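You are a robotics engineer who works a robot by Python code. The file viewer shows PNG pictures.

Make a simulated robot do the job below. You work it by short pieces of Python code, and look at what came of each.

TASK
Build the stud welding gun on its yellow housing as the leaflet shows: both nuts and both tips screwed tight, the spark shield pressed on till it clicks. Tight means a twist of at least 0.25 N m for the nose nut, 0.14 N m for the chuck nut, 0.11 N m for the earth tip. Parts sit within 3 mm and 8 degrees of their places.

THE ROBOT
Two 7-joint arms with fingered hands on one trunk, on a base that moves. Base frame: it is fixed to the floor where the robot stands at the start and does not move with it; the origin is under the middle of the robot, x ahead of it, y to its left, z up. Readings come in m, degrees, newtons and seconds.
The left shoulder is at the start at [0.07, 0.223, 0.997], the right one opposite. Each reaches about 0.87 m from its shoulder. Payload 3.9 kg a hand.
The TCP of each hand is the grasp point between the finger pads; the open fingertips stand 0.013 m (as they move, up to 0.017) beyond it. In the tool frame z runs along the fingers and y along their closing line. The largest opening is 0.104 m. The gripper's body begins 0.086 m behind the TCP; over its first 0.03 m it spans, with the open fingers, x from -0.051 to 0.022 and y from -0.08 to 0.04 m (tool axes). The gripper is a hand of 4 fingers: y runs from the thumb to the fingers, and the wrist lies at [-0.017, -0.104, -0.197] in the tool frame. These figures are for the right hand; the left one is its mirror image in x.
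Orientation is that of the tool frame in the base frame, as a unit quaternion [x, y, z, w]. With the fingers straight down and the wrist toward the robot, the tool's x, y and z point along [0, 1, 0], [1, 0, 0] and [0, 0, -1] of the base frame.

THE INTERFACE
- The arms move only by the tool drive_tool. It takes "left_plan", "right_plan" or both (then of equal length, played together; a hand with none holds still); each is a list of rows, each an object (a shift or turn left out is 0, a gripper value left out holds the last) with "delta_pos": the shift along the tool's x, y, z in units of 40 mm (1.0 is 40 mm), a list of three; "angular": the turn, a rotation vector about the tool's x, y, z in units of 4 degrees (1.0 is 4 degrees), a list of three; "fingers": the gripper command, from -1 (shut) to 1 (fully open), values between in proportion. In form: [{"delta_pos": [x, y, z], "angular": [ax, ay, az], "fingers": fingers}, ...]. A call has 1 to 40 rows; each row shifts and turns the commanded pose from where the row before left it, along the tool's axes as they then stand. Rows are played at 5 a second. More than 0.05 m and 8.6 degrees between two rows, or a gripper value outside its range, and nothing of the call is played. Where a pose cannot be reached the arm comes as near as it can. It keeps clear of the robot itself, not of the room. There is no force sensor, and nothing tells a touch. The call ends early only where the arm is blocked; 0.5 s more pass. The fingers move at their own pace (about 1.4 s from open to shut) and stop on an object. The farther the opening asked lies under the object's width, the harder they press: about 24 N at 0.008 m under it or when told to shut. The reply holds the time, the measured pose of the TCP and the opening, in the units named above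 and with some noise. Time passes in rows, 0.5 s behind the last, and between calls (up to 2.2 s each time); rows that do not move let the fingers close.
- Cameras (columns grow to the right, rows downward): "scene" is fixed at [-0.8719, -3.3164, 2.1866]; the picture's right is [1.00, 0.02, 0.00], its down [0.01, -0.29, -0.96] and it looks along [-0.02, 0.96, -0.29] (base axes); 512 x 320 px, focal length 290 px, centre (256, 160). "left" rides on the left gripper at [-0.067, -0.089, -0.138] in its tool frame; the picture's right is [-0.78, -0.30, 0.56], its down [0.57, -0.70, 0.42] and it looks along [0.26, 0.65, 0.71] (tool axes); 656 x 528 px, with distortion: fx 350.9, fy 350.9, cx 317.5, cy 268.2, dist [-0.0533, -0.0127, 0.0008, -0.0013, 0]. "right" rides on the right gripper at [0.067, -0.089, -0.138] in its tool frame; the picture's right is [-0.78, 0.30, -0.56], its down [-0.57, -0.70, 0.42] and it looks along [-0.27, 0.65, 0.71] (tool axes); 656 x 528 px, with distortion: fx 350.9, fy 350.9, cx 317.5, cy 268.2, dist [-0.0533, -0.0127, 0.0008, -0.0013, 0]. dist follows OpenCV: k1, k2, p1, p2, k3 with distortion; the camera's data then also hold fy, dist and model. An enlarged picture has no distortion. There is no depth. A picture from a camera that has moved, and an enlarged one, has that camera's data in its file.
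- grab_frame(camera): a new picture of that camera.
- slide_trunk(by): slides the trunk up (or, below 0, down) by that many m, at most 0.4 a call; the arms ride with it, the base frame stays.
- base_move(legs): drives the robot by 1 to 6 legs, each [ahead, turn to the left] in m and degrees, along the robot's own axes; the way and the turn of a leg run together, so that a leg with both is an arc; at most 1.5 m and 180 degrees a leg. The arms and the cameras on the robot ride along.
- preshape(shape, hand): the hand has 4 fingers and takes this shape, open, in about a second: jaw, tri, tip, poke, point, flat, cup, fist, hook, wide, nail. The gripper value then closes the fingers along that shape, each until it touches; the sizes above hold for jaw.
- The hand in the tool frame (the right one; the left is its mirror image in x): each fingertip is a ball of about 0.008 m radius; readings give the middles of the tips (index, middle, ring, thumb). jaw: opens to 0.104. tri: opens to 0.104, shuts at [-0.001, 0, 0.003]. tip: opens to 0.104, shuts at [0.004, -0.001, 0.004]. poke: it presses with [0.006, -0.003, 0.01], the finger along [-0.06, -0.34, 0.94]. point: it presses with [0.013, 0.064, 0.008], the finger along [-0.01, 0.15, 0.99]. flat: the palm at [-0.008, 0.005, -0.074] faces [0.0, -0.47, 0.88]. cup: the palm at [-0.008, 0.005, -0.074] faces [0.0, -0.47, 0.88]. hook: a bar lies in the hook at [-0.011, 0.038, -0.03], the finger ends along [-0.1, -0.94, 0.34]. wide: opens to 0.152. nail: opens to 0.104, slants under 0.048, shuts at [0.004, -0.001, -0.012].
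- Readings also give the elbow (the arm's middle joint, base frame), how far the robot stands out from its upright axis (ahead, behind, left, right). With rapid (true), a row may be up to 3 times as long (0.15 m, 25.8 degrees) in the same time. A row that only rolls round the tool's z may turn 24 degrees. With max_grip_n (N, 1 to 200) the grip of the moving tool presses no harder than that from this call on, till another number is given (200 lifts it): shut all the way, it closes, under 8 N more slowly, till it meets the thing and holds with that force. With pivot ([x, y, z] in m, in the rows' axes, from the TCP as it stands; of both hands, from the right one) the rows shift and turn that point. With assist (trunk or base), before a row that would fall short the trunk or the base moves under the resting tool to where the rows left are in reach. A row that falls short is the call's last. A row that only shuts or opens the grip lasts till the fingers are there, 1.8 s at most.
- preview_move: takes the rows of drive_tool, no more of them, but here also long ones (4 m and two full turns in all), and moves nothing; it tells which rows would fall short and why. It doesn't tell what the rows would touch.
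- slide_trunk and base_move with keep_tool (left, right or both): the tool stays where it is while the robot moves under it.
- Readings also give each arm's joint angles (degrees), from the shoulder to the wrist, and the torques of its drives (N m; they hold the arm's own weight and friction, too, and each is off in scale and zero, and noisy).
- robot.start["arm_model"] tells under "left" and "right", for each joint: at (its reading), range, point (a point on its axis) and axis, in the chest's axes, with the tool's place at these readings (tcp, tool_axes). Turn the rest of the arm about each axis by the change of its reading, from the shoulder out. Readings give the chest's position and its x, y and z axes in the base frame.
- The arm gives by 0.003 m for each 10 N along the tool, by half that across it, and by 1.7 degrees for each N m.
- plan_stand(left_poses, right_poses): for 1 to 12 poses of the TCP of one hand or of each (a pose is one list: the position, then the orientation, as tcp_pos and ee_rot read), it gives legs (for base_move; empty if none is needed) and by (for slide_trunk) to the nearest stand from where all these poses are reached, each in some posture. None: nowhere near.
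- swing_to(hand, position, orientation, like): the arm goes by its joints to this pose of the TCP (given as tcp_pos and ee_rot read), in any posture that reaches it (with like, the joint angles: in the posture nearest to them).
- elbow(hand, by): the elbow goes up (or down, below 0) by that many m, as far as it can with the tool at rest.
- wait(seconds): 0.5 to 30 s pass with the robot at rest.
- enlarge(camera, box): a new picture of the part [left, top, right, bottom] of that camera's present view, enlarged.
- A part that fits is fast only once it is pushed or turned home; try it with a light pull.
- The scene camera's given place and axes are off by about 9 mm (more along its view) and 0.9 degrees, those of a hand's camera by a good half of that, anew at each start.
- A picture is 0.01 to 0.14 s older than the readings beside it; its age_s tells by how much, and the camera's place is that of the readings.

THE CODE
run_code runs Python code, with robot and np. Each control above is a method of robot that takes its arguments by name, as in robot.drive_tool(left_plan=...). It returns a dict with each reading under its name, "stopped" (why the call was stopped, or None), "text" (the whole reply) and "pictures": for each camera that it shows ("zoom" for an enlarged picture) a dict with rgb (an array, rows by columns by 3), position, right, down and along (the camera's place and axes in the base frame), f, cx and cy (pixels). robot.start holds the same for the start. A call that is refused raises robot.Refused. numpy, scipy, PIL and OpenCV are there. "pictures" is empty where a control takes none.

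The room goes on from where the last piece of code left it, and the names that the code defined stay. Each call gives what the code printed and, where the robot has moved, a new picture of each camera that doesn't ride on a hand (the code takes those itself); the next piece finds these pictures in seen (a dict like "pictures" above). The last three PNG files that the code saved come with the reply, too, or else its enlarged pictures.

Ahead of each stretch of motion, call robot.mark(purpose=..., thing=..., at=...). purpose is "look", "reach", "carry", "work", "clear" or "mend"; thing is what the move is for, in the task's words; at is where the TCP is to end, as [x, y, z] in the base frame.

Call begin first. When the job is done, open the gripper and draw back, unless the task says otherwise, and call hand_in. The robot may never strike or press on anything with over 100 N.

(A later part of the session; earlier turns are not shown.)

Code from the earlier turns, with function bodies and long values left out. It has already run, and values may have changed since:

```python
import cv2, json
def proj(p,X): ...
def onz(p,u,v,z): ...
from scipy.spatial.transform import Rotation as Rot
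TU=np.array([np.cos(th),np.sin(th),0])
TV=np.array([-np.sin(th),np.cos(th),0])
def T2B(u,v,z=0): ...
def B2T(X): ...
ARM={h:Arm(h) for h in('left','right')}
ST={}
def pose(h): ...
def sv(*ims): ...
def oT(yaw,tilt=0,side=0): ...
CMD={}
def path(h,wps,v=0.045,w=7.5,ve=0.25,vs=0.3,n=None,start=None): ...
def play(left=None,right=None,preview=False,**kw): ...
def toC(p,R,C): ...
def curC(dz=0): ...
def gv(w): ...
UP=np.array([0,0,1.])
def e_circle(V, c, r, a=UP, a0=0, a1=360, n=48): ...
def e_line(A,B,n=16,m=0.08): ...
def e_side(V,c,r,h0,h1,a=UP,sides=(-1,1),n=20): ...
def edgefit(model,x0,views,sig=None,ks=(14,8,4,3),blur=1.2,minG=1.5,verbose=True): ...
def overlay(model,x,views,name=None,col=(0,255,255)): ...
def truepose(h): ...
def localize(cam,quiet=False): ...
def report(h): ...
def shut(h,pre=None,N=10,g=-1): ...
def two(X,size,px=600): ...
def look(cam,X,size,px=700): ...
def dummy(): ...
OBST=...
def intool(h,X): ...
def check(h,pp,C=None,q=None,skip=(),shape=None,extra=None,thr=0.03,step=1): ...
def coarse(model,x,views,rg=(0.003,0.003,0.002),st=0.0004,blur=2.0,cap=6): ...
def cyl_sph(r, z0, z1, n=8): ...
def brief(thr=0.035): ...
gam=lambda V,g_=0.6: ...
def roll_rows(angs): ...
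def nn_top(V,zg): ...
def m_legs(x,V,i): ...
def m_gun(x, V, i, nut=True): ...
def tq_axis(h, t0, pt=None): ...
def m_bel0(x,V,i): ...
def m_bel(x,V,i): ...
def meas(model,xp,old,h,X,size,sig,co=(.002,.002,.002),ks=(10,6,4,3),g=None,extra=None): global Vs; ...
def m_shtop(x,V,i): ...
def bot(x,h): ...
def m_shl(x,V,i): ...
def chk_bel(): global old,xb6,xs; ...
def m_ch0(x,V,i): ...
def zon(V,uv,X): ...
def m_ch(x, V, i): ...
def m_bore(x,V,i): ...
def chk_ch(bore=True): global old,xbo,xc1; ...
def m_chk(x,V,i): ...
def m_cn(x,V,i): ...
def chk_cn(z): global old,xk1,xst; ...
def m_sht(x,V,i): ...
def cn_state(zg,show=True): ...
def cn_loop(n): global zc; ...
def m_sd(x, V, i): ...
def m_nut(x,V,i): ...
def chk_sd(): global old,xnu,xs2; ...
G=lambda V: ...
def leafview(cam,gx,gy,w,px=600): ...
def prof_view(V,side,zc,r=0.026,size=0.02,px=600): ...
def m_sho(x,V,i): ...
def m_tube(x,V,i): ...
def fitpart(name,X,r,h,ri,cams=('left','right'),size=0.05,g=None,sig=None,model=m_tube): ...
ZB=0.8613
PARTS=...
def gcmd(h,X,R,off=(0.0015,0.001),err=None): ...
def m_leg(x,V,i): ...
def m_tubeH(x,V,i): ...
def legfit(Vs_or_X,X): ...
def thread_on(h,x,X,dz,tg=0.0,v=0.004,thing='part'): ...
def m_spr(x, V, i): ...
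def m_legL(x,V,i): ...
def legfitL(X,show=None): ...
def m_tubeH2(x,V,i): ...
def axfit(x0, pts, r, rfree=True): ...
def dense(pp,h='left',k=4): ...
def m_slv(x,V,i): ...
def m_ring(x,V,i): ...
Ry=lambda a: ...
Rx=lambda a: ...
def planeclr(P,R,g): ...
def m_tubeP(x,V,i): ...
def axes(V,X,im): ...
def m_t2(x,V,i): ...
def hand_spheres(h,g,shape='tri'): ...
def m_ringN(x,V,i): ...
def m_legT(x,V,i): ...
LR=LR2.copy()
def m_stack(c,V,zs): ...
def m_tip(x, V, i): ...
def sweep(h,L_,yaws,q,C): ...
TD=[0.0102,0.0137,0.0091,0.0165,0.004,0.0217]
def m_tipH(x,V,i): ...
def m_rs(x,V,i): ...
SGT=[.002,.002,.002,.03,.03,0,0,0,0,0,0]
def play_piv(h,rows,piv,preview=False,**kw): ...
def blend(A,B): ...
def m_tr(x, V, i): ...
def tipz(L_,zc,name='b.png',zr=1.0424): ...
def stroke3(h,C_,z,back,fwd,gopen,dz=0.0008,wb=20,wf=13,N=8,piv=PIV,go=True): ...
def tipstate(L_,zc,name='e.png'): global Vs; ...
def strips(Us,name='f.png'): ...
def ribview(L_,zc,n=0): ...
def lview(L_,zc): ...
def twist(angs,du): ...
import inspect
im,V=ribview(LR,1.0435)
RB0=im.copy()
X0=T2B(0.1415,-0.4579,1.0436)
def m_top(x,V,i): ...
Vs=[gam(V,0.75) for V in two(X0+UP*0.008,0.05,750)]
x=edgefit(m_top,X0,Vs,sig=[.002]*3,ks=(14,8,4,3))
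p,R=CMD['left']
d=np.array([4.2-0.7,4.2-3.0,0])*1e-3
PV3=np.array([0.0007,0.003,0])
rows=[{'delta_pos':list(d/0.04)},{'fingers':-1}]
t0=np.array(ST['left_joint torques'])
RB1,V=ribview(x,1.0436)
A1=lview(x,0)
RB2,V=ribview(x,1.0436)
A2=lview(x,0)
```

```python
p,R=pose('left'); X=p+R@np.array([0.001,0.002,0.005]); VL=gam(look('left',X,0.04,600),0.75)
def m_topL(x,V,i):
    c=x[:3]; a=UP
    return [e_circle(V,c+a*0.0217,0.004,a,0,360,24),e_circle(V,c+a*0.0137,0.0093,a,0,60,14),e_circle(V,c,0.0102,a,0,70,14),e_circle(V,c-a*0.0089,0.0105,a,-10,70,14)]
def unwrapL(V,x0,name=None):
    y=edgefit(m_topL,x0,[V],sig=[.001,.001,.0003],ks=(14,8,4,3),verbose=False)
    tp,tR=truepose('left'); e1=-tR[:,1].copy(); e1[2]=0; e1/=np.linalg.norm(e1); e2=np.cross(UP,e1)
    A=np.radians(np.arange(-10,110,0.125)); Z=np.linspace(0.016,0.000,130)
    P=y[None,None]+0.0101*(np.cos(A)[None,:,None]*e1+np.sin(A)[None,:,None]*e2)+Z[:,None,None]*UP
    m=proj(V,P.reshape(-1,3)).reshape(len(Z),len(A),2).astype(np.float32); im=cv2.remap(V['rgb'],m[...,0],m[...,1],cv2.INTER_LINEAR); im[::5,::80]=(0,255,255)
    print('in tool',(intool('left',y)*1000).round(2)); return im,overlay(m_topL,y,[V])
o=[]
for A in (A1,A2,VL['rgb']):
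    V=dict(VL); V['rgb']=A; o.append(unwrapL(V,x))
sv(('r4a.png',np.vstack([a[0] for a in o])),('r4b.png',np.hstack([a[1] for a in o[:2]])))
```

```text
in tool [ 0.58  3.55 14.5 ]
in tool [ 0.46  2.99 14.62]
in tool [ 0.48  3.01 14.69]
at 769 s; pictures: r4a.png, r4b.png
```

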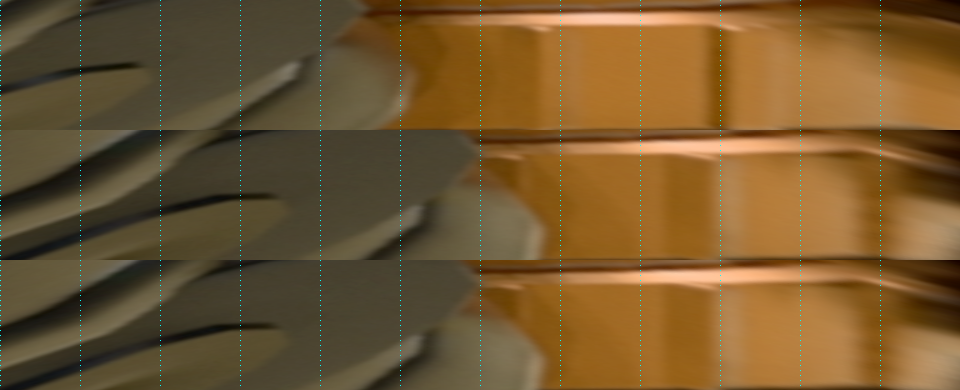

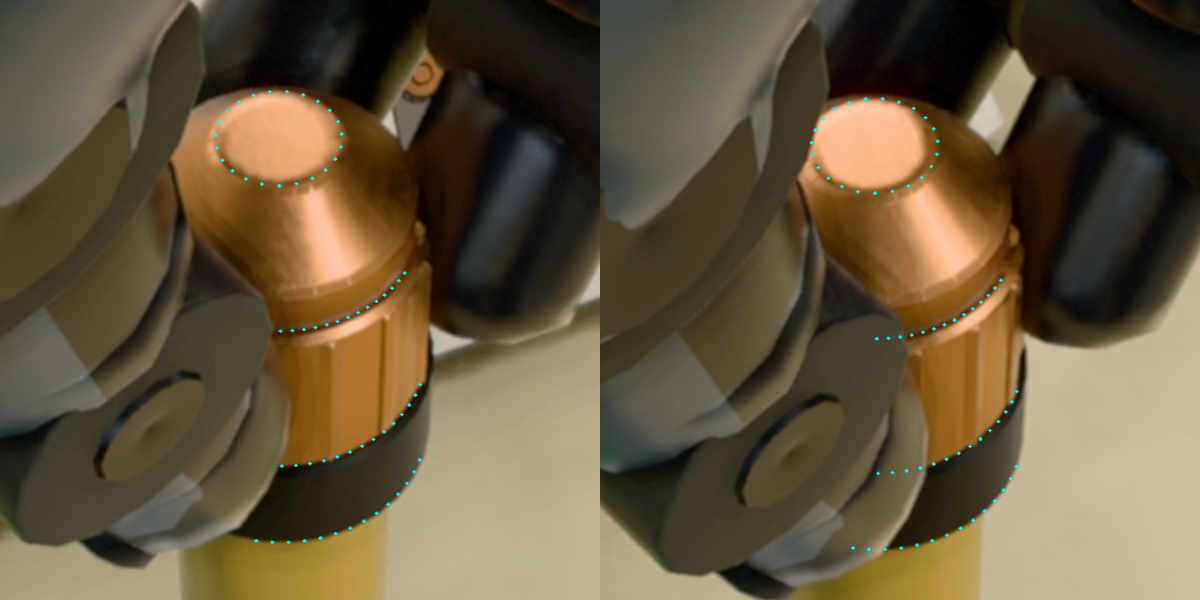

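```python
play_piv('left',roll_rows([-4,-5,-3]),PV3)
localize('left'); g2=report('left'); print(np.array(ST['left_joint torques'])-t0)
p,R=pose('left'); X=p+R@np.array([0.001,0.002,0.005]); VL=gam(look('left',X,0.04,600),0.75)
o.append(unwrapL(VL,x))
sv(('r5a.png',np.vstack([a[0] for a in o])),('r5b.png',np.hstack([a[1] for a in o[2:]])))
```

```text
left t 769.4 yaw -89 err mm [ 0.7 -0.5  1.6] deg [-0.02 -0.23  0.09] open 0.0092 q [99.0, 44.6, -129.7, 109.1, -3.3, 6.1, 85.7] tq [-0.14, 0.55, 0.09]
   tips [[-6.9, 12.7, 4.6], [10.4, 10.6, 2.9], [-0.7, -14.1, 2.8]]
loc l769.4 80 rms 0.61 [-0.1   0.62 -0.38] [ 0.037 -0.042  0.14 ]
left true-cmd mm [ 2.8 -0.8  1.3] deg [-0.   -0.21  0.25]
[ 1.79 -1.19  1.63  0.17  0.46  0.7   0.  ]
in tool [-1.6   1.97 12.37]
at 769 s; pictures: scene, r5a.png, r5b.png
```

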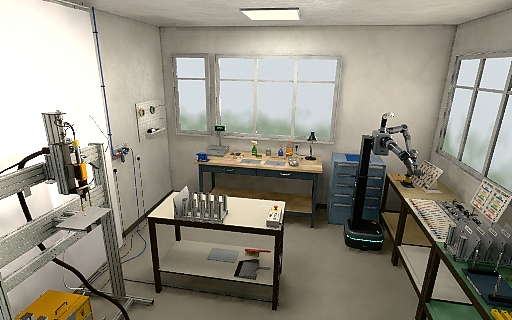

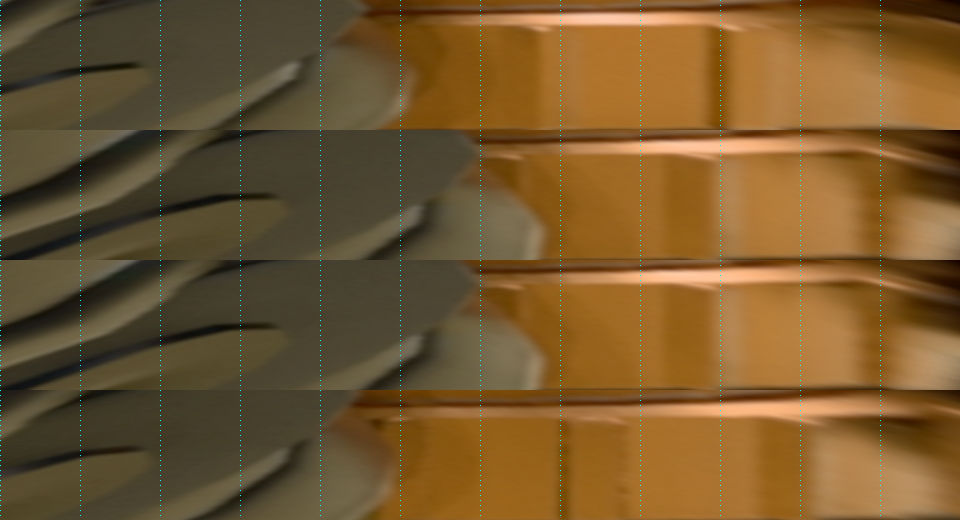

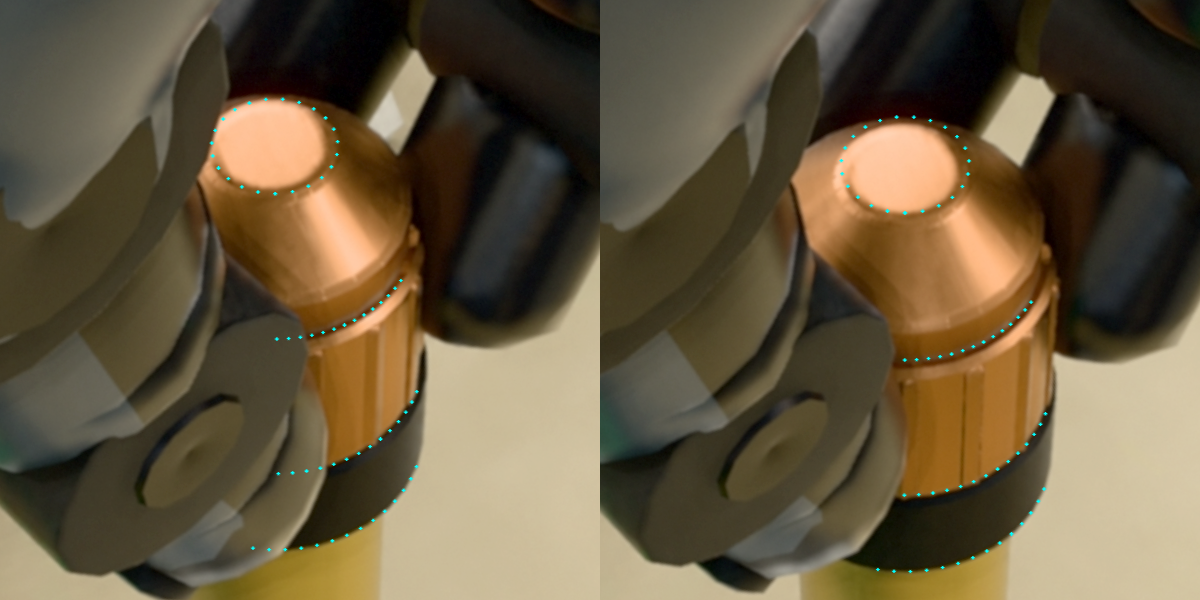

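```python
robot.mark(purpose='clear',thing='copper tip',at=list(map(float,CMD['left'][0])))
play_piv('left',[{'fingers':gv(0.026)}],PV3)
localize('left'); g3=report('left')
print('springback mm',((g3[0]-g2[0])*1000).round(2),np.degrees(Rot.from_matrix(g3[1]@g2[1].T).as_rotvec()).round(2))
print(B2T(tip2) if len(np.shape(tip2)) else tip2, B2T(CMD['left'][0]))
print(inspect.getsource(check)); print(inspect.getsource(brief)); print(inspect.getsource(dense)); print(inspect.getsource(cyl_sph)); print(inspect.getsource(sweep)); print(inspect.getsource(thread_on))
```

```text
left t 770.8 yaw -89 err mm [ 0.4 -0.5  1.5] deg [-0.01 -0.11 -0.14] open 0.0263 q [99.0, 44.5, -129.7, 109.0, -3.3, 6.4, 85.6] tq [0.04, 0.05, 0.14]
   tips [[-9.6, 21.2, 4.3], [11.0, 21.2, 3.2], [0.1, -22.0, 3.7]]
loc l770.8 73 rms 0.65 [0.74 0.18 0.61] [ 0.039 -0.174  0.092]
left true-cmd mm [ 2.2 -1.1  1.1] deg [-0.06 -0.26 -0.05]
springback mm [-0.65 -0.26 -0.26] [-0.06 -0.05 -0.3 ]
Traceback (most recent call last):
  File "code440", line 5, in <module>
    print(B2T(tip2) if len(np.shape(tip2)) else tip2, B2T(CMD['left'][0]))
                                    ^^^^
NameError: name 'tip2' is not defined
at 771 s; pictures: scene, 4503_zoom.png, 4504_zoom.png, 4505_zoom.png
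```

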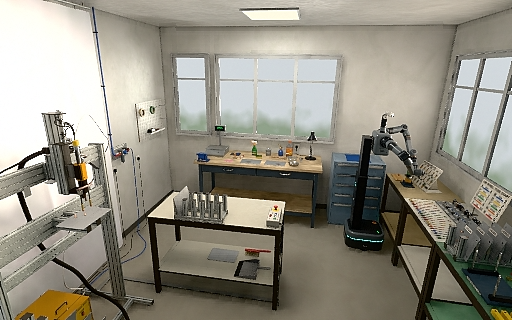

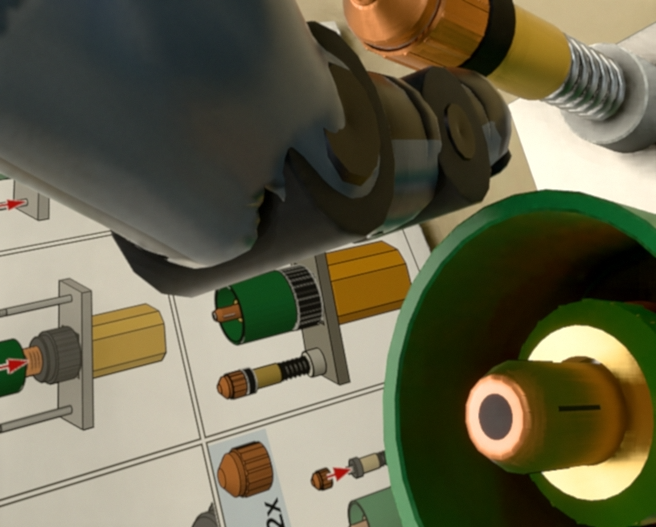

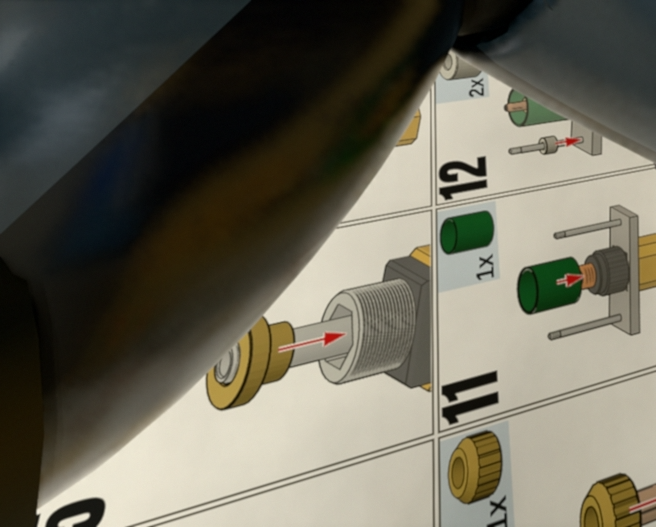

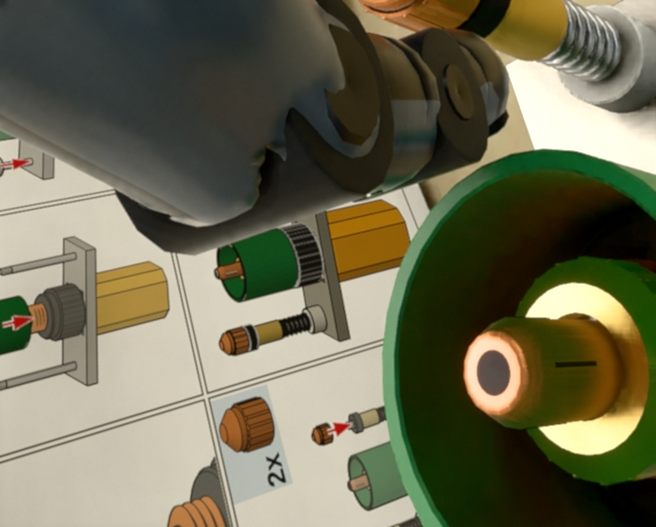

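```python
dummy()
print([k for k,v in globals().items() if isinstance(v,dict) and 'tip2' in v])
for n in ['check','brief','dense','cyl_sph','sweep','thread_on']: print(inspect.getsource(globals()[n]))
print(B2T(CMD['left'][0]))
```

```text
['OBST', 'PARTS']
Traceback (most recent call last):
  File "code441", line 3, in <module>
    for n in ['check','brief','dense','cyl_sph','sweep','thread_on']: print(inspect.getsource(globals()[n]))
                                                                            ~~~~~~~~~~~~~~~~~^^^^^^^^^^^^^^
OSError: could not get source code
at 771 s; pictures: n.png
```

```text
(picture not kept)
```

```python
dummy()
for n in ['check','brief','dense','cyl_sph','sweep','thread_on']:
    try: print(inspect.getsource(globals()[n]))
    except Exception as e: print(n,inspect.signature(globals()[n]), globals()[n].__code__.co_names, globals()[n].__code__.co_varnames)
print(B2T(CMD['left'][0])); print(PARTS['tip2']); print({k:np.shape(v) for k,v in OBST.items()})
import linecache
ks=[k for k in linecache.cache if str(k).startswith('code')]; print(len(ks),ks[-5:])
```

```text
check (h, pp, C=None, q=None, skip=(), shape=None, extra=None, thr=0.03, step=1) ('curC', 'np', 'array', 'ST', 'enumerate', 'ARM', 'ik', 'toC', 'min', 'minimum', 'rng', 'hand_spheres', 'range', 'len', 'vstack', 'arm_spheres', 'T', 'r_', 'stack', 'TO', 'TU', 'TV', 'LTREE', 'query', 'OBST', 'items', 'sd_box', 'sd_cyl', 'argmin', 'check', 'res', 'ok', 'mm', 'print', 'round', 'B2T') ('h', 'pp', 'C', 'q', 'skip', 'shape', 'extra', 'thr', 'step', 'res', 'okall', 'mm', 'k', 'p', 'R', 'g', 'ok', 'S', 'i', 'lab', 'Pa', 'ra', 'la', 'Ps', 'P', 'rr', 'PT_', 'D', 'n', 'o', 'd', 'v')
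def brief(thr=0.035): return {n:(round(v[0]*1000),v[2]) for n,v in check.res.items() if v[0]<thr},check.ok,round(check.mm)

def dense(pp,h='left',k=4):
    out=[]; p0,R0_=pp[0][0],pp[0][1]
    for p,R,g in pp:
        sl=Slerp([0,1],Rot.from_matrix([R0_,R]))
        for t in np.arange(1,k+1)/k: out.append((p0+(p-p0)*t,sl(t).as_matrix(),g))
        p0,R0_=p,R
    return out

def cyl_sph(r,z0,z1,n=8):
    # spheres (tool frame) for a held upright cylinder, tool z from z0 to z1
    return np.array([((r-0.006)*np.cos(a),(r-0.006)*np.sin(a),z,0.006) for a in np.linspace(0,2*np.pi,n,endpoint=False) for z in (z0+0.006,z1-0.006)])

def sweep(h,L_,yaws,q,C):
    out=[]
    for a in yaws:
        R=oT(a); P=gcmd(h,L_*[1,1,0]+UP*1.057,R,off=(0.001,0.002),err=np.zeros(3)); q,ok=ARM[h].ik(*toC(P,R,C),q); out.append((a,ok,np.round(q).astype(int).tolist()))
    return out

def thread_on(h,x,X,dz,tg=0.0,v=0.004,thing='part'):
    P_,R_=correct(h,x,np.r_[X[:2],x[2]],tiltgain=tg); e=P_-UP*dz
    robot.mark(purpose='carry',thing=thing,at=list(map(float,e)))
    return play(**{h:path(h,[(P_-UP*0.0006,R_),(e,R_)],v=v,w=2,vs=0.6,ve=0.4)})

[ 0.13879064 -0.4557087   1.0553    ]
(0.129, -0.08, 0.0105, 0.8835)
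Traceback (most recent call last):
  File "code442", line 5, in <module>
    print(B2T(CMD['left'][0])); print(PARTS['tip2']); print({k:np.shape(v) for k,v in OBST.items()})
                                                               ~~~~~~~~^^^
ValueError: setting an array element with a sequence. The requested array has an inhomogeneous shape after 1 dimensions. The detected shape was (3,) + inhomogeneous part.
at 771 s; pictures: n.png
```

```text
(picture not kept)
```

```python
dummy()
for k,v in OBST.items(): print(k,v)
tip2=T2B(0.129,-0.0793,ZB)
p,R=CMD['left']; Rg=oT(12)
Ph=gcmd('left',tip2*[1,1,0]+UP*0.900,Rg,off=(0.001,0.003),err=np.zeros(3))
wps=[(p+UP*0.022,R),(T2B(0.145,-0.43,1.098),oT(-72),gv(0.028)),(T2B(0.15,-0.30,1.10),oT(-25),gv(0.03)),(T2B(0.135,-0.14,1.02),oT(8),gv(0.03)),(Ph+UP*0.03,Rg,gv(0.029)),(Ph,Rg,gv(0.028))]
pp=path('left',wps,v=0.04,w=7.5); print(len(pp))
check('left',dense(pp),shape='tri',skip=('tip2',)); print(brief())
play(left=pp,preview=True)
```

```text
table ('b', (-0.01, -2, 0), (0.61, 0, 0.8505))
cabinet ('b', (-0.7, -0.045, 0), (-0.02, 0.6, 0.975))
wall ('b', (0.645, -3, 0), (1, 1, 3))
sill ('b', (0.612, -3, 1.105), (1, 0.1, 1.17))
rib ('b', (0.27, -0.57, 0), (0.44, -0.16, 0.853))
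housing ('b', (np.float64(0.1119412149678059), np.float64(-0.428704190715282), 0), (np.float64(0.1719412149678059), np.float64(-0.36270419071528204), 0.954))
holder ('b', (np.float64(0.0969412149678059), np.float64(-0.443704190715282), 0), (np.float64(0.1869412149678059), np.float64(-0.347704190715282), 0.9))
thread ('c', np.float64(0.1419412149678059), np.float64(-0.395704190715282), 0.02, 0.988)
block ('b', (0.365, -0.076, 0), (0.425, -0.02, 0.877))
board ('b', (0.045, -0.27, 0), (0.165, -0.015, 0.8613))
bench2 ('b', (-0.01, -2, 0), (0.61, -0.82, 0.885))
shaft ('c', np.float64(0.1419412149678059), np.float64(-0.395704190715282), 0.008, np.float64(1.0319300471356136))
bush2 ('c', np.float64(0.1419412149678059), np.float64(-0.395704190715282), 0.018, 0.996)
chart2 ('b', (0.4, -1.5, 0), (0.65, -1.0, 1.25))
legL ('c', 0.1454, -0.3338, 0.004, 1.053)
legR ('c', 0.1386, -0.4578, 0.004, 1.053)
plate ('b', (np.float64(0.1119412149678059), np.float64(-0.472704190715282), 0.953), (np.float64(0.1719412149678059), np.float64(-0.318704190715282), 0.965))
panel2 ('b', (0.26, -2, 0), (0.61, -0.85, 0.93))
nose ('c', np.float64(0.1419412149678059), np.float64(-0.395704190715282), 0.028, 1.003)
bel ('c', np.float64(0.1419412149678059), np.float64(-0.395704190715282), 0.015, 1.0185)
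chuck ('c', np.float64(0.1419412149678059), np.float64(-0.395704190715282), 0.006, 1.063)
cn ('c', np.float64(0.1419412149678059), np.float64(-0.395704190715282), 0.0145, 1.039)
shield ('c', np.float64(0.1419412149678059), np.float64(-0.395704190715282), 0.028, 1.0495)
tip2 ('c', 0.129, -0.08, 0.0105, 0.8772)
peg0 ('c', np.float64(0.06875845925722233), np.float64(-0.19328358809153495), 0.003, 0.8673)
peg1 ('c', np.float64(0.06812979622136578), np.float64(-0.24261827475628325), 0.003, 0.8673)
peg2 ('c', np.float64(0.1372595564736642), np.float64(-0.24332893292429403), 0.003, 0.8673)
peg3 ('c', np.float64(0.1381493684070888), np.float64(-0.1936764450948136), 0.003, 0.8673)
peg4 ('c', np.float64(0.06944954711100029), np.float64(-0.14363996385416883), 0.003, 0.8673)
peg5 ('c', np.float64(0.13978777983978377), np.float64(-0.09495830850284713), 0.003, 0.8673)
peg6 ('c', np.float64(0.07043951497851644), np.float64(-0.09390306589509285), 0.003, 0.8673)
peg7 ('c', np.float64(0.13953929043666774), np.float64(-0.14460055717914772), 0.003, 0.8673)
tip2c ('c', 0.129, -0.08, 0.0065, 0.8835)
stackL ('c', 0.1454, -0.334, 0.0105, 1.043)
stackR ('c', 0.139, -0.4579, 0.0105, 1.043)
hbase ('b', (0.08, -0.47, 0), (0.203, -0.325, 0.861))
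20
left 80 rows; ik True jmargin 1 q [  66.   76. -139.  109.  -23.  -43.  151.] elb [-0.04  0.05  1.41] {'board': (25, 79, 'hand0'), 'legR': (13, 0, 'hand11'), 'chuck': (20, 0, 'hand12'), 'cn': (24, 0, 'hand11'), 'shield': (8, 0, 'hand11'), 'peg5': (22, 79, 'hand0'), 'tip2c': (12, 79, 'hand4'), 'stackR': (15, 0, 'hand4')}
({'board': (25, 'hand0'), 'shaft': (34, 'hand11'), 'legL': (34, 'hand11'), 'legR': (13, 'hand11'), 'chuck': (20, 'hand12'), 'cn': (24, 'hand11'), 'shield': (8, 'hand11'), 'peg5': (22, 'hand0'), 'peg6': (33, 'hand11'), 'tip2c': (12, 'hand4'), 'stackR': (15, 'hand4')}, True, 1)
20 every row is in reach
left fingertips at the last pose, as now bent (base frame): [[1.014, 0.291, 0.896], [1.013, 0.311, 0.897], [0.984, 0.329, 0.955], [0.971, 0.298, 0.897]]
at 771 s; pictures: scene, n.png
```

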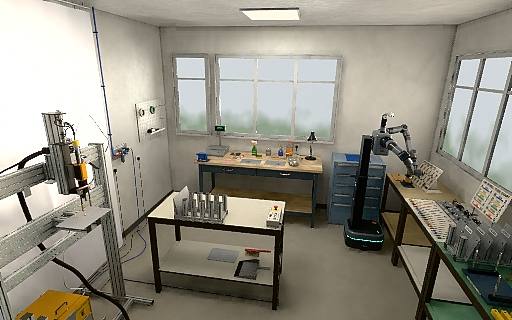

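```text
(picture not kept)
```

```python
OBST['tipR']=('c',0.141,-0.458,0.0105,1.0653)
wps[0]=(p+UP*0.028,R)
pp=path('left',wps,v=0.04,w=7.5)
check('left',dense(pp),shape='tri',skip=('tip2',)); print(brief())
check('left',dense(pp)[12:],shape='tri',skip=('tip2',)); print(brief())
if brief()[0].get('tipR',(99,))[0]>=3:
    robot.mark(purpose='reach',thing='copper tip',at=list(map(float,Ph)))
    play(left=pp)
    localize('left'); report('left')
    V=gam(look('left',tip2+UP*0.01,0.06,750),0.8)
    x2=np.r_[tip2,0,0,TD]; x2=edgefit(m_tip,x2,[V],sig=[.003,.003,.0002,0,0,0,0,0,0,0,0],ks=(20,10,6,3)); print(B2T(x2[:3]).round(4),(intool('left',x2[:3])*1000).round(1))
    sv(('r6a.png',overlay(m_tip,x2,[V])))
```

```text
left 80 rows; ik True jmargin 1 q [  66.   76. -139.  109.  -23.  -43.  151.] elb [-0.04  0.05  1.41] {'board': (25, 79, 'hand0'), 'legR': (13, 0, 'hand11'), 'chuck': (20, 0, 'hand12'), 'cn': (24, 0, 'hand11'), 'shield': (8, 0, 'hand11'), 'peg5': (22, 79, 'hand0'), 'tip2c': (12, 79, 'hand4'), 'stackR': (15, 0, 'hand4'), 'tipR': (3, 0, 'hand4')}
({'board': (25, 'hand0'), 'shaft': (34, 'hand11'), 'legL': (34, 'hand11'), 'legR': (13, 'hand11'), 'chuck': (20, 'hand12'), 'cn': (24, 'hand11'), 'shield': (8, 'hand11'), 'peg5': (22, 'hand0'), 'peg6': (33, 'hand11'), 'tip2c': (12, 'hand4'), 'stackR': (15, 'hand4'), 'tipR': (3, 'hand4')}, True, 1)
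left 68 rows; ik True jmargin 1 q [  66.   76. -139.  109.  -23.  -43.  151.] elb [-0.04  0.05  1.41] {'board': (25, 67, 'hand0'), 'legR': (29, 0, 'hand0'), 'chuck': (22, 5, 'hand11'), 'peg5': (22, 67, 'hand0'), 'tip2c': (12, 67, 'hand4'), 'tipR': (17, 0, 'hand0')}
({'board': (25, 'hand0'), 'legL': (34, 'hand11'), 'legR': (29, 'hand0'), 'chuck': (22, 'hand11'), 'shield': (33, 'hand11'), 'peg5': (22, 'hand0'), 'peg6': (33, 'hand11'), 'tip2c': (12, 'hand4'), 'tipR': (17, 'hand0')}, True, 1)
left t 775.2 T [ 0.1295 -0.0814  0.9002] err mm [ 3.1 -1.   0.2] deg [-0.17  0.16 -0.25] open 0.0289 q [49.8, 80.5, -119.2, 108.8, -20.9, -41.3, 138.7] elb [-0.08  0.07  1.39]
loc l775.2 27 rms 0.49 [-0.7   0.25  0.13] [ 0.035  0.014 -0.006]
left true-cmd mm [ 1.6 -0.3  1.1] deg [-0.08  0.05 -0.14]
fit inliers 0.23 med px 0.34
[ 0.1297 -0.0784  0.8613] [ 2.2  2.3 39.8]
at 775 s; pictures: scene, r6a.png
```

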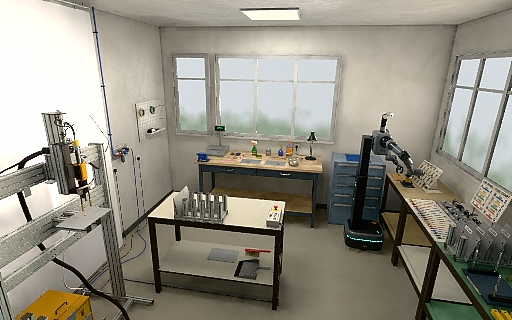

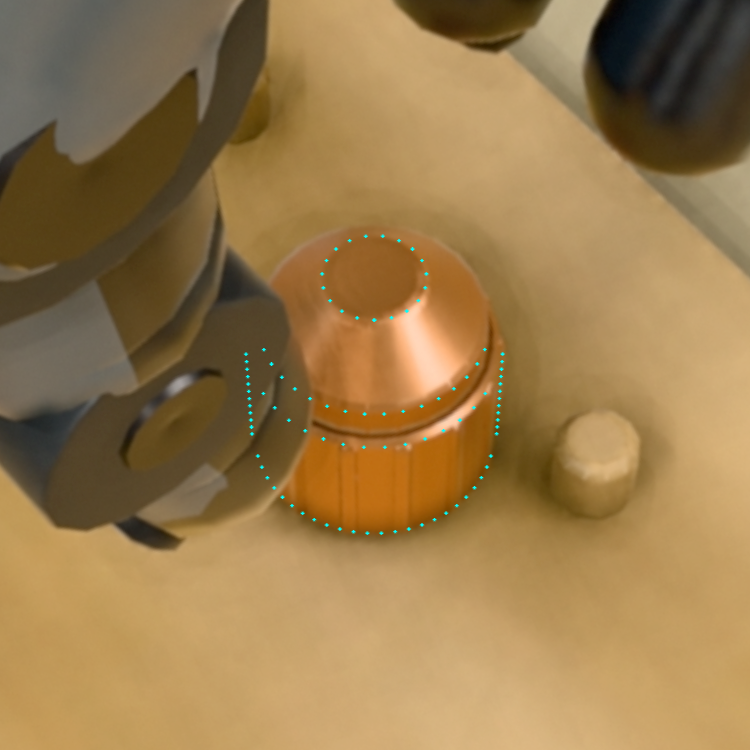

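```python
dummy()
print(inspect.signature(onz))
pg=onz(V,(597,446),0.8673) if True else None
print(B2T(pg).round(4))
OBST['peg5']=('c',B2T(pg)[0],B2T(pg)[1],0.003,0.8673)
for yaw in (12,16,20,24,28):
    R=oT(yaw)
    for z in (0.8745,0.8755):
        P=gcmd('left',x2[:3]*[1,1,0]+UP*z,R,off=(0.001,0.003),err=np.zeros(3))
        out=[]
        for ft in ([-8.9,21.5,4.1],[-8.4,16,4.6],[-7.9,12.5,5]):
            c=P+R@(np.array(ft)*1e-3); dh=max(np.linalg.norm((c-pg)[:2])-0.003,0); out.append(round((np.hypot(dh,max(c[2]-0.8673,0))-0.008)*1000,1))
        q,ok=ARM['left'].ik(*toC(P,R,curC()),np.array(ST['left_joint angles']))
        print(yaw,z,out,ok,np.round(q))
print(ARM['left'].rng)
```

```text
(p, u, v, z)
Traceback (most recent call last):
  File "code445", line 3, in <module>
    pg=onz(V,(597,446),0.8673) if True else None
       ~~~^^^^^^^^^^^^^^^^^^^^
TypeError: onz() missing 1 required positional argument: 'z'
at 775 s; pictures: n.png
```

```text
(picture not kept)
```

```python
dummy()
pg=onz(V,597,446,0.8673)
print(B2T(pg).round(4))
OBST['peg5']=('c',B2T(pg)[0],B2T(pg)[1],0.003,0.8673)
for yaw in (12,16,20,24,28):
    R=oT(yaw)
    for z in (0.8745,0.8755):
        P=gcmd('left',x2[:3]*[1,1,0]+UP*z,R,off=(0.001,0.003),err=np.zeros(3))
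        out=[]
        for ft in ([-8.9,21.5,4.1],[-8.4,16,4.6],[-7.9,12.5,5]):
            c=P+R@(np.array(ft)*1e-3); dh=max(np.linalg.norm((c-pg)[:2])-0.003,0); out.append(round((np.hypot(dh,max(c[2]-0.8673,0))-0.008)*1000,1))
        q,ok=ARM['left'].ik(*toC(P,R,curC()),np.array(ST['left_joint angles']))
        print(yaw,z,out,ok,np.round(q))
print(ARM['left'].rng)
```

```text
[ 0.1403 -0.0938  0.8673]
12 0.8745 [np.float64(2.9), np.float64(-0.7), np.float64(-1.9)] True [  47.   77. -119.  104.  -23.  -41.  142.]
12 0.8755 [np.float64(3.3), np.float64(-0.3), np.float64(-1.5)] True [  47.   77. -119.  104.  -23.  -41.  142.]
16 0.8745 [np.float64(4.2), np.float64(0.3), np.float64(-1.1)] True [  47.   76. -119.  105.  -19.  -44.  142.]
16 0.8755 [np.float64(4.5), np.float64(0.7), np.float64(-0.7)] True [  47.   76. -119.  105.  -19.  -44.  142.]
20 0.8745 [np.float64(5.4), np.float64(1.4), np.float64(-0.3)] True [  47.   75. -118.  106.  -15.  -47.  143.]
20 0.8755 [np.float64(5.7), np.float64(1.7), np.float64(0.0)] True [  47.   75. -118.  106.  -15.  -47.  143.]
24 0.8745 [np.float64(6.6), np.float64(2.4), np.float64(0.5)] True [  47.   74. -118.  107.  -12.  -50.  143.]
24 0.8755 [np.float64(6.9), np.float64(2.7), np.float64(0.9)] True [  47.   75. -118.  107.  -12.  -50.  143.]
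28 0.8745 [np.float64(7.8), np.float64(3.5), np.float64(1.4)] True [  47.   74. -118.  107.   -8.  -53.  144.]
28 0.8755 [np.float64(8.0), np.float64(3.8), np.float64(1.7)] True [  48.   74. -118.  108.   -8.  -53.  144.]
[[ -66.  170.]
 [ -23.  147.]
 [-147.  147.]
 [   2.  144.]
 [-164.  164.]
 [-115.  115.]
 [-172.  172.]]
at 775 s; pictures: n.png
```

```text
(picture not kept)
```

```python
Rg=oT(26); Pg=gcmd('left',x2[:3]*[1,1,0]+UP*0.8748,Rg,off=(0.001,0.003))
pp=path('left',[(Pg+UP*0.012,Rg,gv(0.027)),(Pg,Rg,gv(0.027))],v=0.012,w=6,vs=0.6,ve=0.3); print(len(pp))
r=play(left=pp,preview=True)
if 'every row is in reach' in r['text']:
    robot.mark(purpose='reach',thing='copper tip',at=list(map(float,Pg)))
    shut('left',pp,N=8)
    localize('left'); tg=report('left'); print((intool('left',x2[:3])*1000).round(1))
    sv(('r7a.png',gam(look('left',tip2+UP*0.01,0.06,750),0.8)['rgb']))
```

```text
5
5 every row is in reach
left fingertips at the last pose, as now bent (base frame): [[1.016, 0.298, 0.87], [1.01, 0.317, 0.87], [0.977, 0.327, 0.928], [0.971, 0.293, 0.871]]
left t 778.0 T [ 0.1278 -0.0818  0.8741] err mm [ 1.8 -1.6  0.4] deg [ 0.23  0.12 -0.42] open 0.0124 q [48.7, 74.0, -119.1, 107.3, -9.8, -51.5, 143.9] elb [-0.06  0.06  1.36]
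tips [[-7.8, 13.3, 3.3], [11.4, 14.6, 4.1], [29.9, -7.2, -59.3], [0.1, -14.9, 2.6]]
leaflet not in view
left true-cmd mm [ 1.5 -0.1  0.9] deg [ 0.18  0.06 -0.36]
[ 0.7  3.1 13.3]
at 778 s; pictures: scene, r7a.png
```

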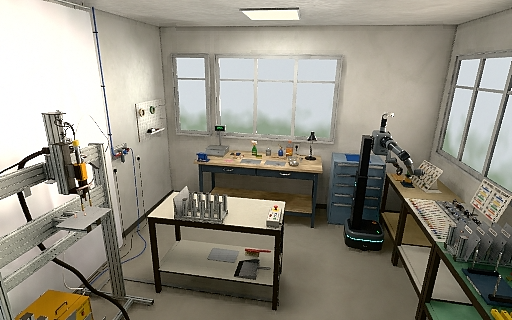

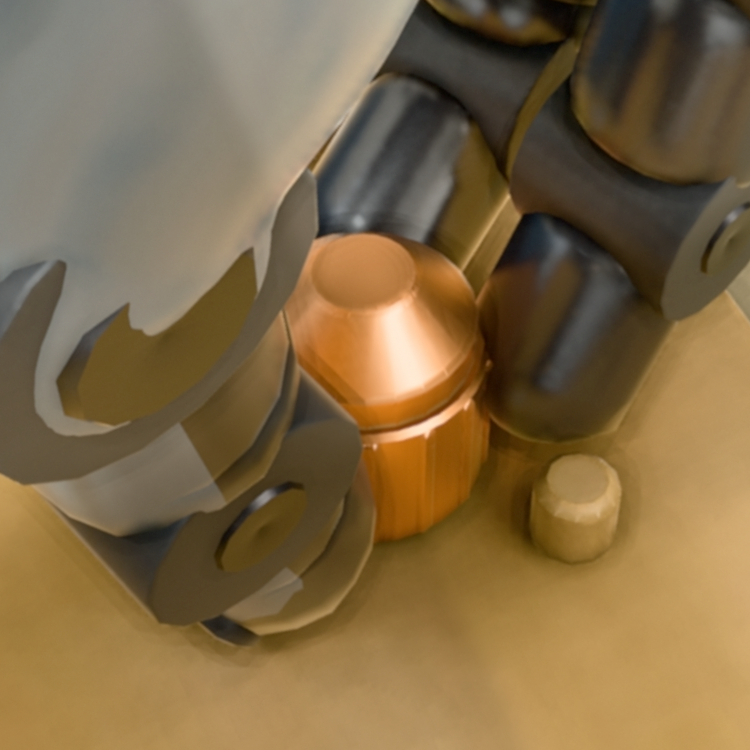

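```python
localize('right'); L0=T2B(0.1437,-0.334,1.0532)
VR=gam(look('right',L0,0.05,750),0.75)
def m_lt(x,V,i):
    c=L0+TU*x[0]+UP*x[1]
    return e_side(V,c,0.0036,-0.005,-0.002,UP,n=10)+[e_circle(V,c,0.0028,UP,120,240,10)]
y=edgefit(m_lt,[0,0],[VR],sig=[.003,.001],ks=(20,10,5,3)); print(y*1000)
sv(('r8a.png',np.hstack([overlay(m_lt,y,[VR]),gam(look('right',LR-UP*0.02,0.12,750),0.8)['rgb']])))
print(B2T(VR['position']))
LLn=L0+TU*y[0]
for r_ in sweep('left',LLn,range(20,-181,-20),np.array(ST['left_joint angles']),curC()): print(r_)
```

```text
loc r778.0 153 rms 0.39 [ 0.79  1.25 -0.38] [0.061 0.03  0.023]
fit inliers 0.20 med px 0.34
[-0.33779101  0.00355551]
[ 0.05933682 -0.66048684  1.10144082]
(20, True, [69, 55, -105, 135, 25, -89, 131])
(0, True, [72, 63, -111, 137, 15, -73, 116])
(-20, True, [74, 69, -115, 137, 9, -54, 101])
(-40, True, [78, 74, -119, 134, 8, -35, 85])
(-60, True, [87, 73, -127, 129, 13, -16, 68])
(-80, True, [100, 66, -139, 123, 19, 3, 54])
(-100, True, [105, 58, -144, 113, 8, 22, 55])
(-120, True, [105, 51, -144, 104, 0, 37, 49])
(-140, True, [106, 44, -144, 95, -5, 50, 41])
(-160, True, [106, 37, -143, 89, -12, 60, 32])
(-180, True, [107, 31, -142, 84, -19, 67, 23])
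at 778 s; pictures: r8a.png
```

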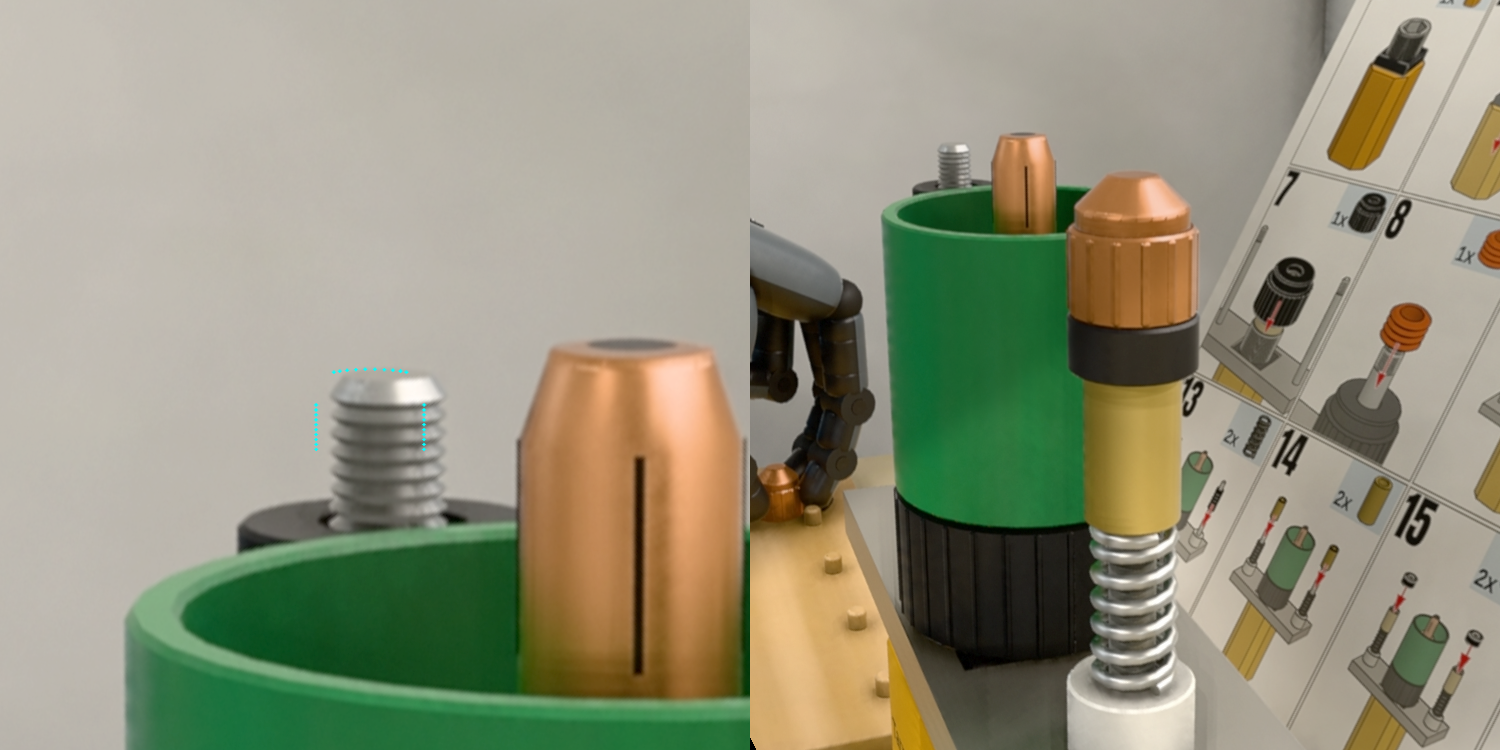

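```python
dummy()
LLn=T2B(0.1446,-0.334,1.0532)
OBST.pop('tip2',None); OBST.pop('tip2c',None)
p,R=CMD['left']; Ra=oT(14)
Pa=gcmd('left',LLn+UP*(0.0055+0.0133),Ra,off=(0.0012,0.003),err=np.array([0.001,0,0.001]))
wps=[(p+UP*0.02,R),(T2B(0.135,-0.12,0.96),oT(23)),(T2B(0.145,-0.25,1.075),oT(16)),(Pa+UP*0.014+TV*0.012,Ra),(Pa,Ra)]
pp=path('left',wps,v=0.035,w=6,vs=0.25,ve=0.15); print(len(pp))
check('left',dense(pp)[6:],shape='tri',extra=cyl_sph(0.0102,-0.008,0.0135)); print(brief())
r=play(left=pp,preview=True)
st=[(gcmd('left',LLn*[1,1,0]+UP*1.0565,oT(a),off=(0.001,0.002),err=np.zeros(3)),oT(a),gv(0.024)) for a in range(14,-170,-6)]
check('left',st,q=np.array([69, 55, -105, 135, 25, -89, 131.]),shape='tri',skip=('legL','stackL')); print(brief())
```

```text
14
left 50 rows; ik True jmargin 1 q [  74.   58. -108.  138.   25.  -85.  128.] elb [ 0.04 -0.02  1.4 ] {'board': (22, 0, 'hand0'), 'legL': (4, 49, 'part'), 'shield': (25, 49, 'part'), 'peg5': (19, 0, 'hand0'), 'stackL': (14, 49, 'part')}
({'table': (33, 'hand0'), 'board': (22, 'hand0'), 'legL': (4, 'part'), 'shield': (25, 'part'), 'peg5': (19, 'hand0'), 'peg6': (34, 'hand11'), 'stackL': (14, 'part')}, True, 1)
14 every row is in reach
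left fingertips at the last pose, as now bent (base frame): [[0.979, 0.038, 1.067], [0.979, 0.057, 1.067], [0.956, 0.075, 1.13], [0.951, 0.044, 1.068]]
left 31 rows; ik True jmargin 1 q [ 107.   34. -145.   87.  -11.   62.   28.] elb [ 0.09 -0.16  1.51] {'shaft': (28, 13, 'hand0'), 'chuck': (14, 14, 'hand1'), 'cn': (19, 13, 'hand0'), 'shield': (2, 13, 'hand0')}
({'shaft': (28, 'hand0'), 'bel': (32, 'hand0'), 'chuck': (14, 'hand1'), 'cn': (19, 'hand0'), 'shield': (2, 'hand0')}, True, 1)
at 778 s; pictures: scene, n.png
```

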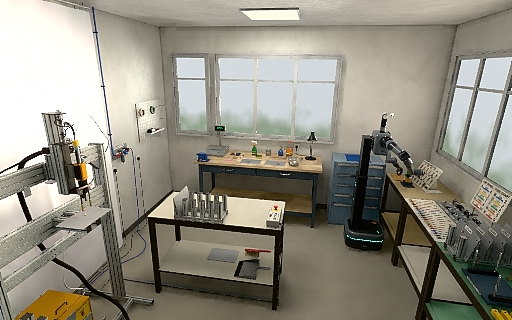

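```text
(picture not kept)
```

```python
robot.mark(purpose='carry',thing='copper tip',at=list(map(float,Pa)))
play(left=pp)
print((np.array(ST['left_fingertips'])*1000).round(1).tolist())
Vs=[gam(V,0.75) for V in two(LLn+UP*0.006,0.055,750)]; tp,tR=report('left')
xt=np.r_[tp+tR@np.array([0.0015,0.003,0.0133]),0,0,TD]
xt=coarse(m_tipH,xt,Vs,rg=(.002,.002,.002)); xt=edgefit(m_tipH,xt,Vs,sig=SGT,ks=(10,6,4,3))
print('tip',B2T(xt[:3]).round(4),np.degrees(xt[3:5]).round(2),'in tool',(intool('left',xt[:3])*1000).round(1))
sv(('r9a.png',overlay(m_tipH,xt,Vs)))
```

```text
left t 781.2 T [ 0.1407 -0.3379  1.0696] err mm [-0.6 -1.7 -1.4] deg [ 0.09 -0.24 -0.38] open 0.0112 q [73.4, 57.0, -108.3, 136.9, 23.6, -84.7, 127.6] elb [ 0.04 -0.03  1.4 ]
[[-7.8, 13.3, 3.3], [11.4, 14.6, 4.1], [29.8, -4.8, -63.5], [0.1, -14.9, 2.6]]
loc l781.2 167 rms 0.67 [-0.26 -1.07  1.27] [-0.005 -0.036  0.001]
loc r781.2 148 rms 0.42 [ 0.82  1.31 -0.37] [0.06  0.036 0.025]
left true-cmd mm [-0.1 -1.5 -0.4] deg [ 0.1  -0.27 -0.2 ]
fit inliers 0.37 med px 0.25
tip [ 0.1436 -0.3357  1.0567] [-0.17  0.17] in tool [ 1.2  2.7 13.9]
at 781 s; pictures: scene, r9a.png
```

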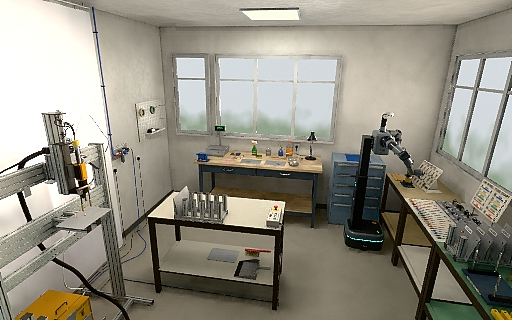

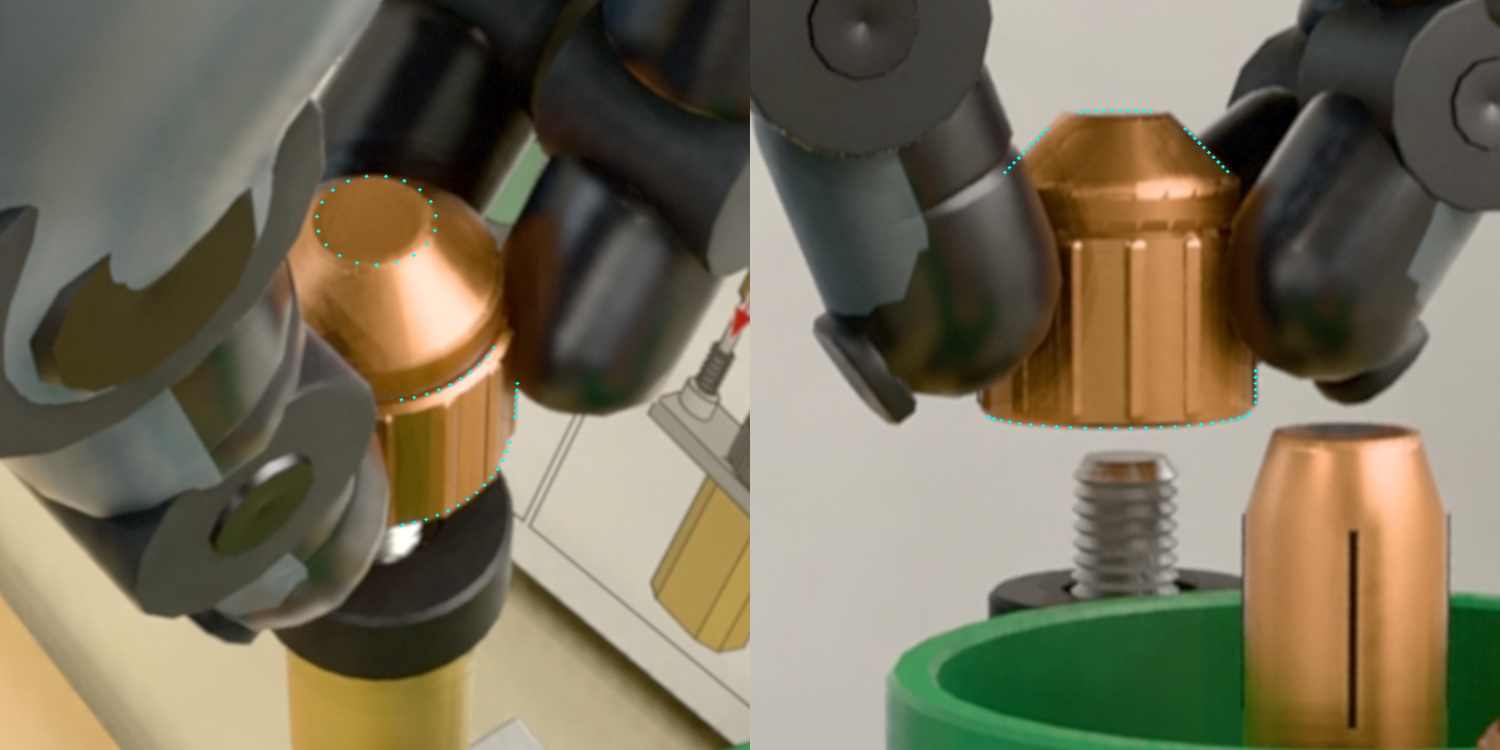

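```python
def m_lr(x,V,i):
    c=x[:3]; r=c-UP*0.0109
    if V['cam']=='left': return [e_circle(V,r,0.0103,UP,30,125,18),e_circle(V,r-UP*0.0077,0.0105,UP,-40,80,24)]+e_side(V,r,0.008,-0.02,-0.012,UP,n=10)
    return e_side(V,c,0.0037,-0.008,-0.002,UP,n=16)+[e_circle(V,c,0.0028,UP,120,240,10)]+e_side(V,r,0.0105,-0.002,-0.001,UP,sides=(-1,),n=4)
xl=edgefit(m_lr,LLn,Vs,sig=[.002,.002,.0005],ks=(10,6,4,3)); print(B2T(xl).round(4),'tip-leg',((B2T(xt[:3])-B2T(xl))*1000).round(2))
sv(('r10a.png',overlay(m_lr,xl,Vs)))
```

```text
fit inliers 0.30 med px 0.18
[ 0.1446 -0.3347  1.0533] tip-leg [-0.99 -0.92  3.41]
at 781 s; pictures: r10a.png
```

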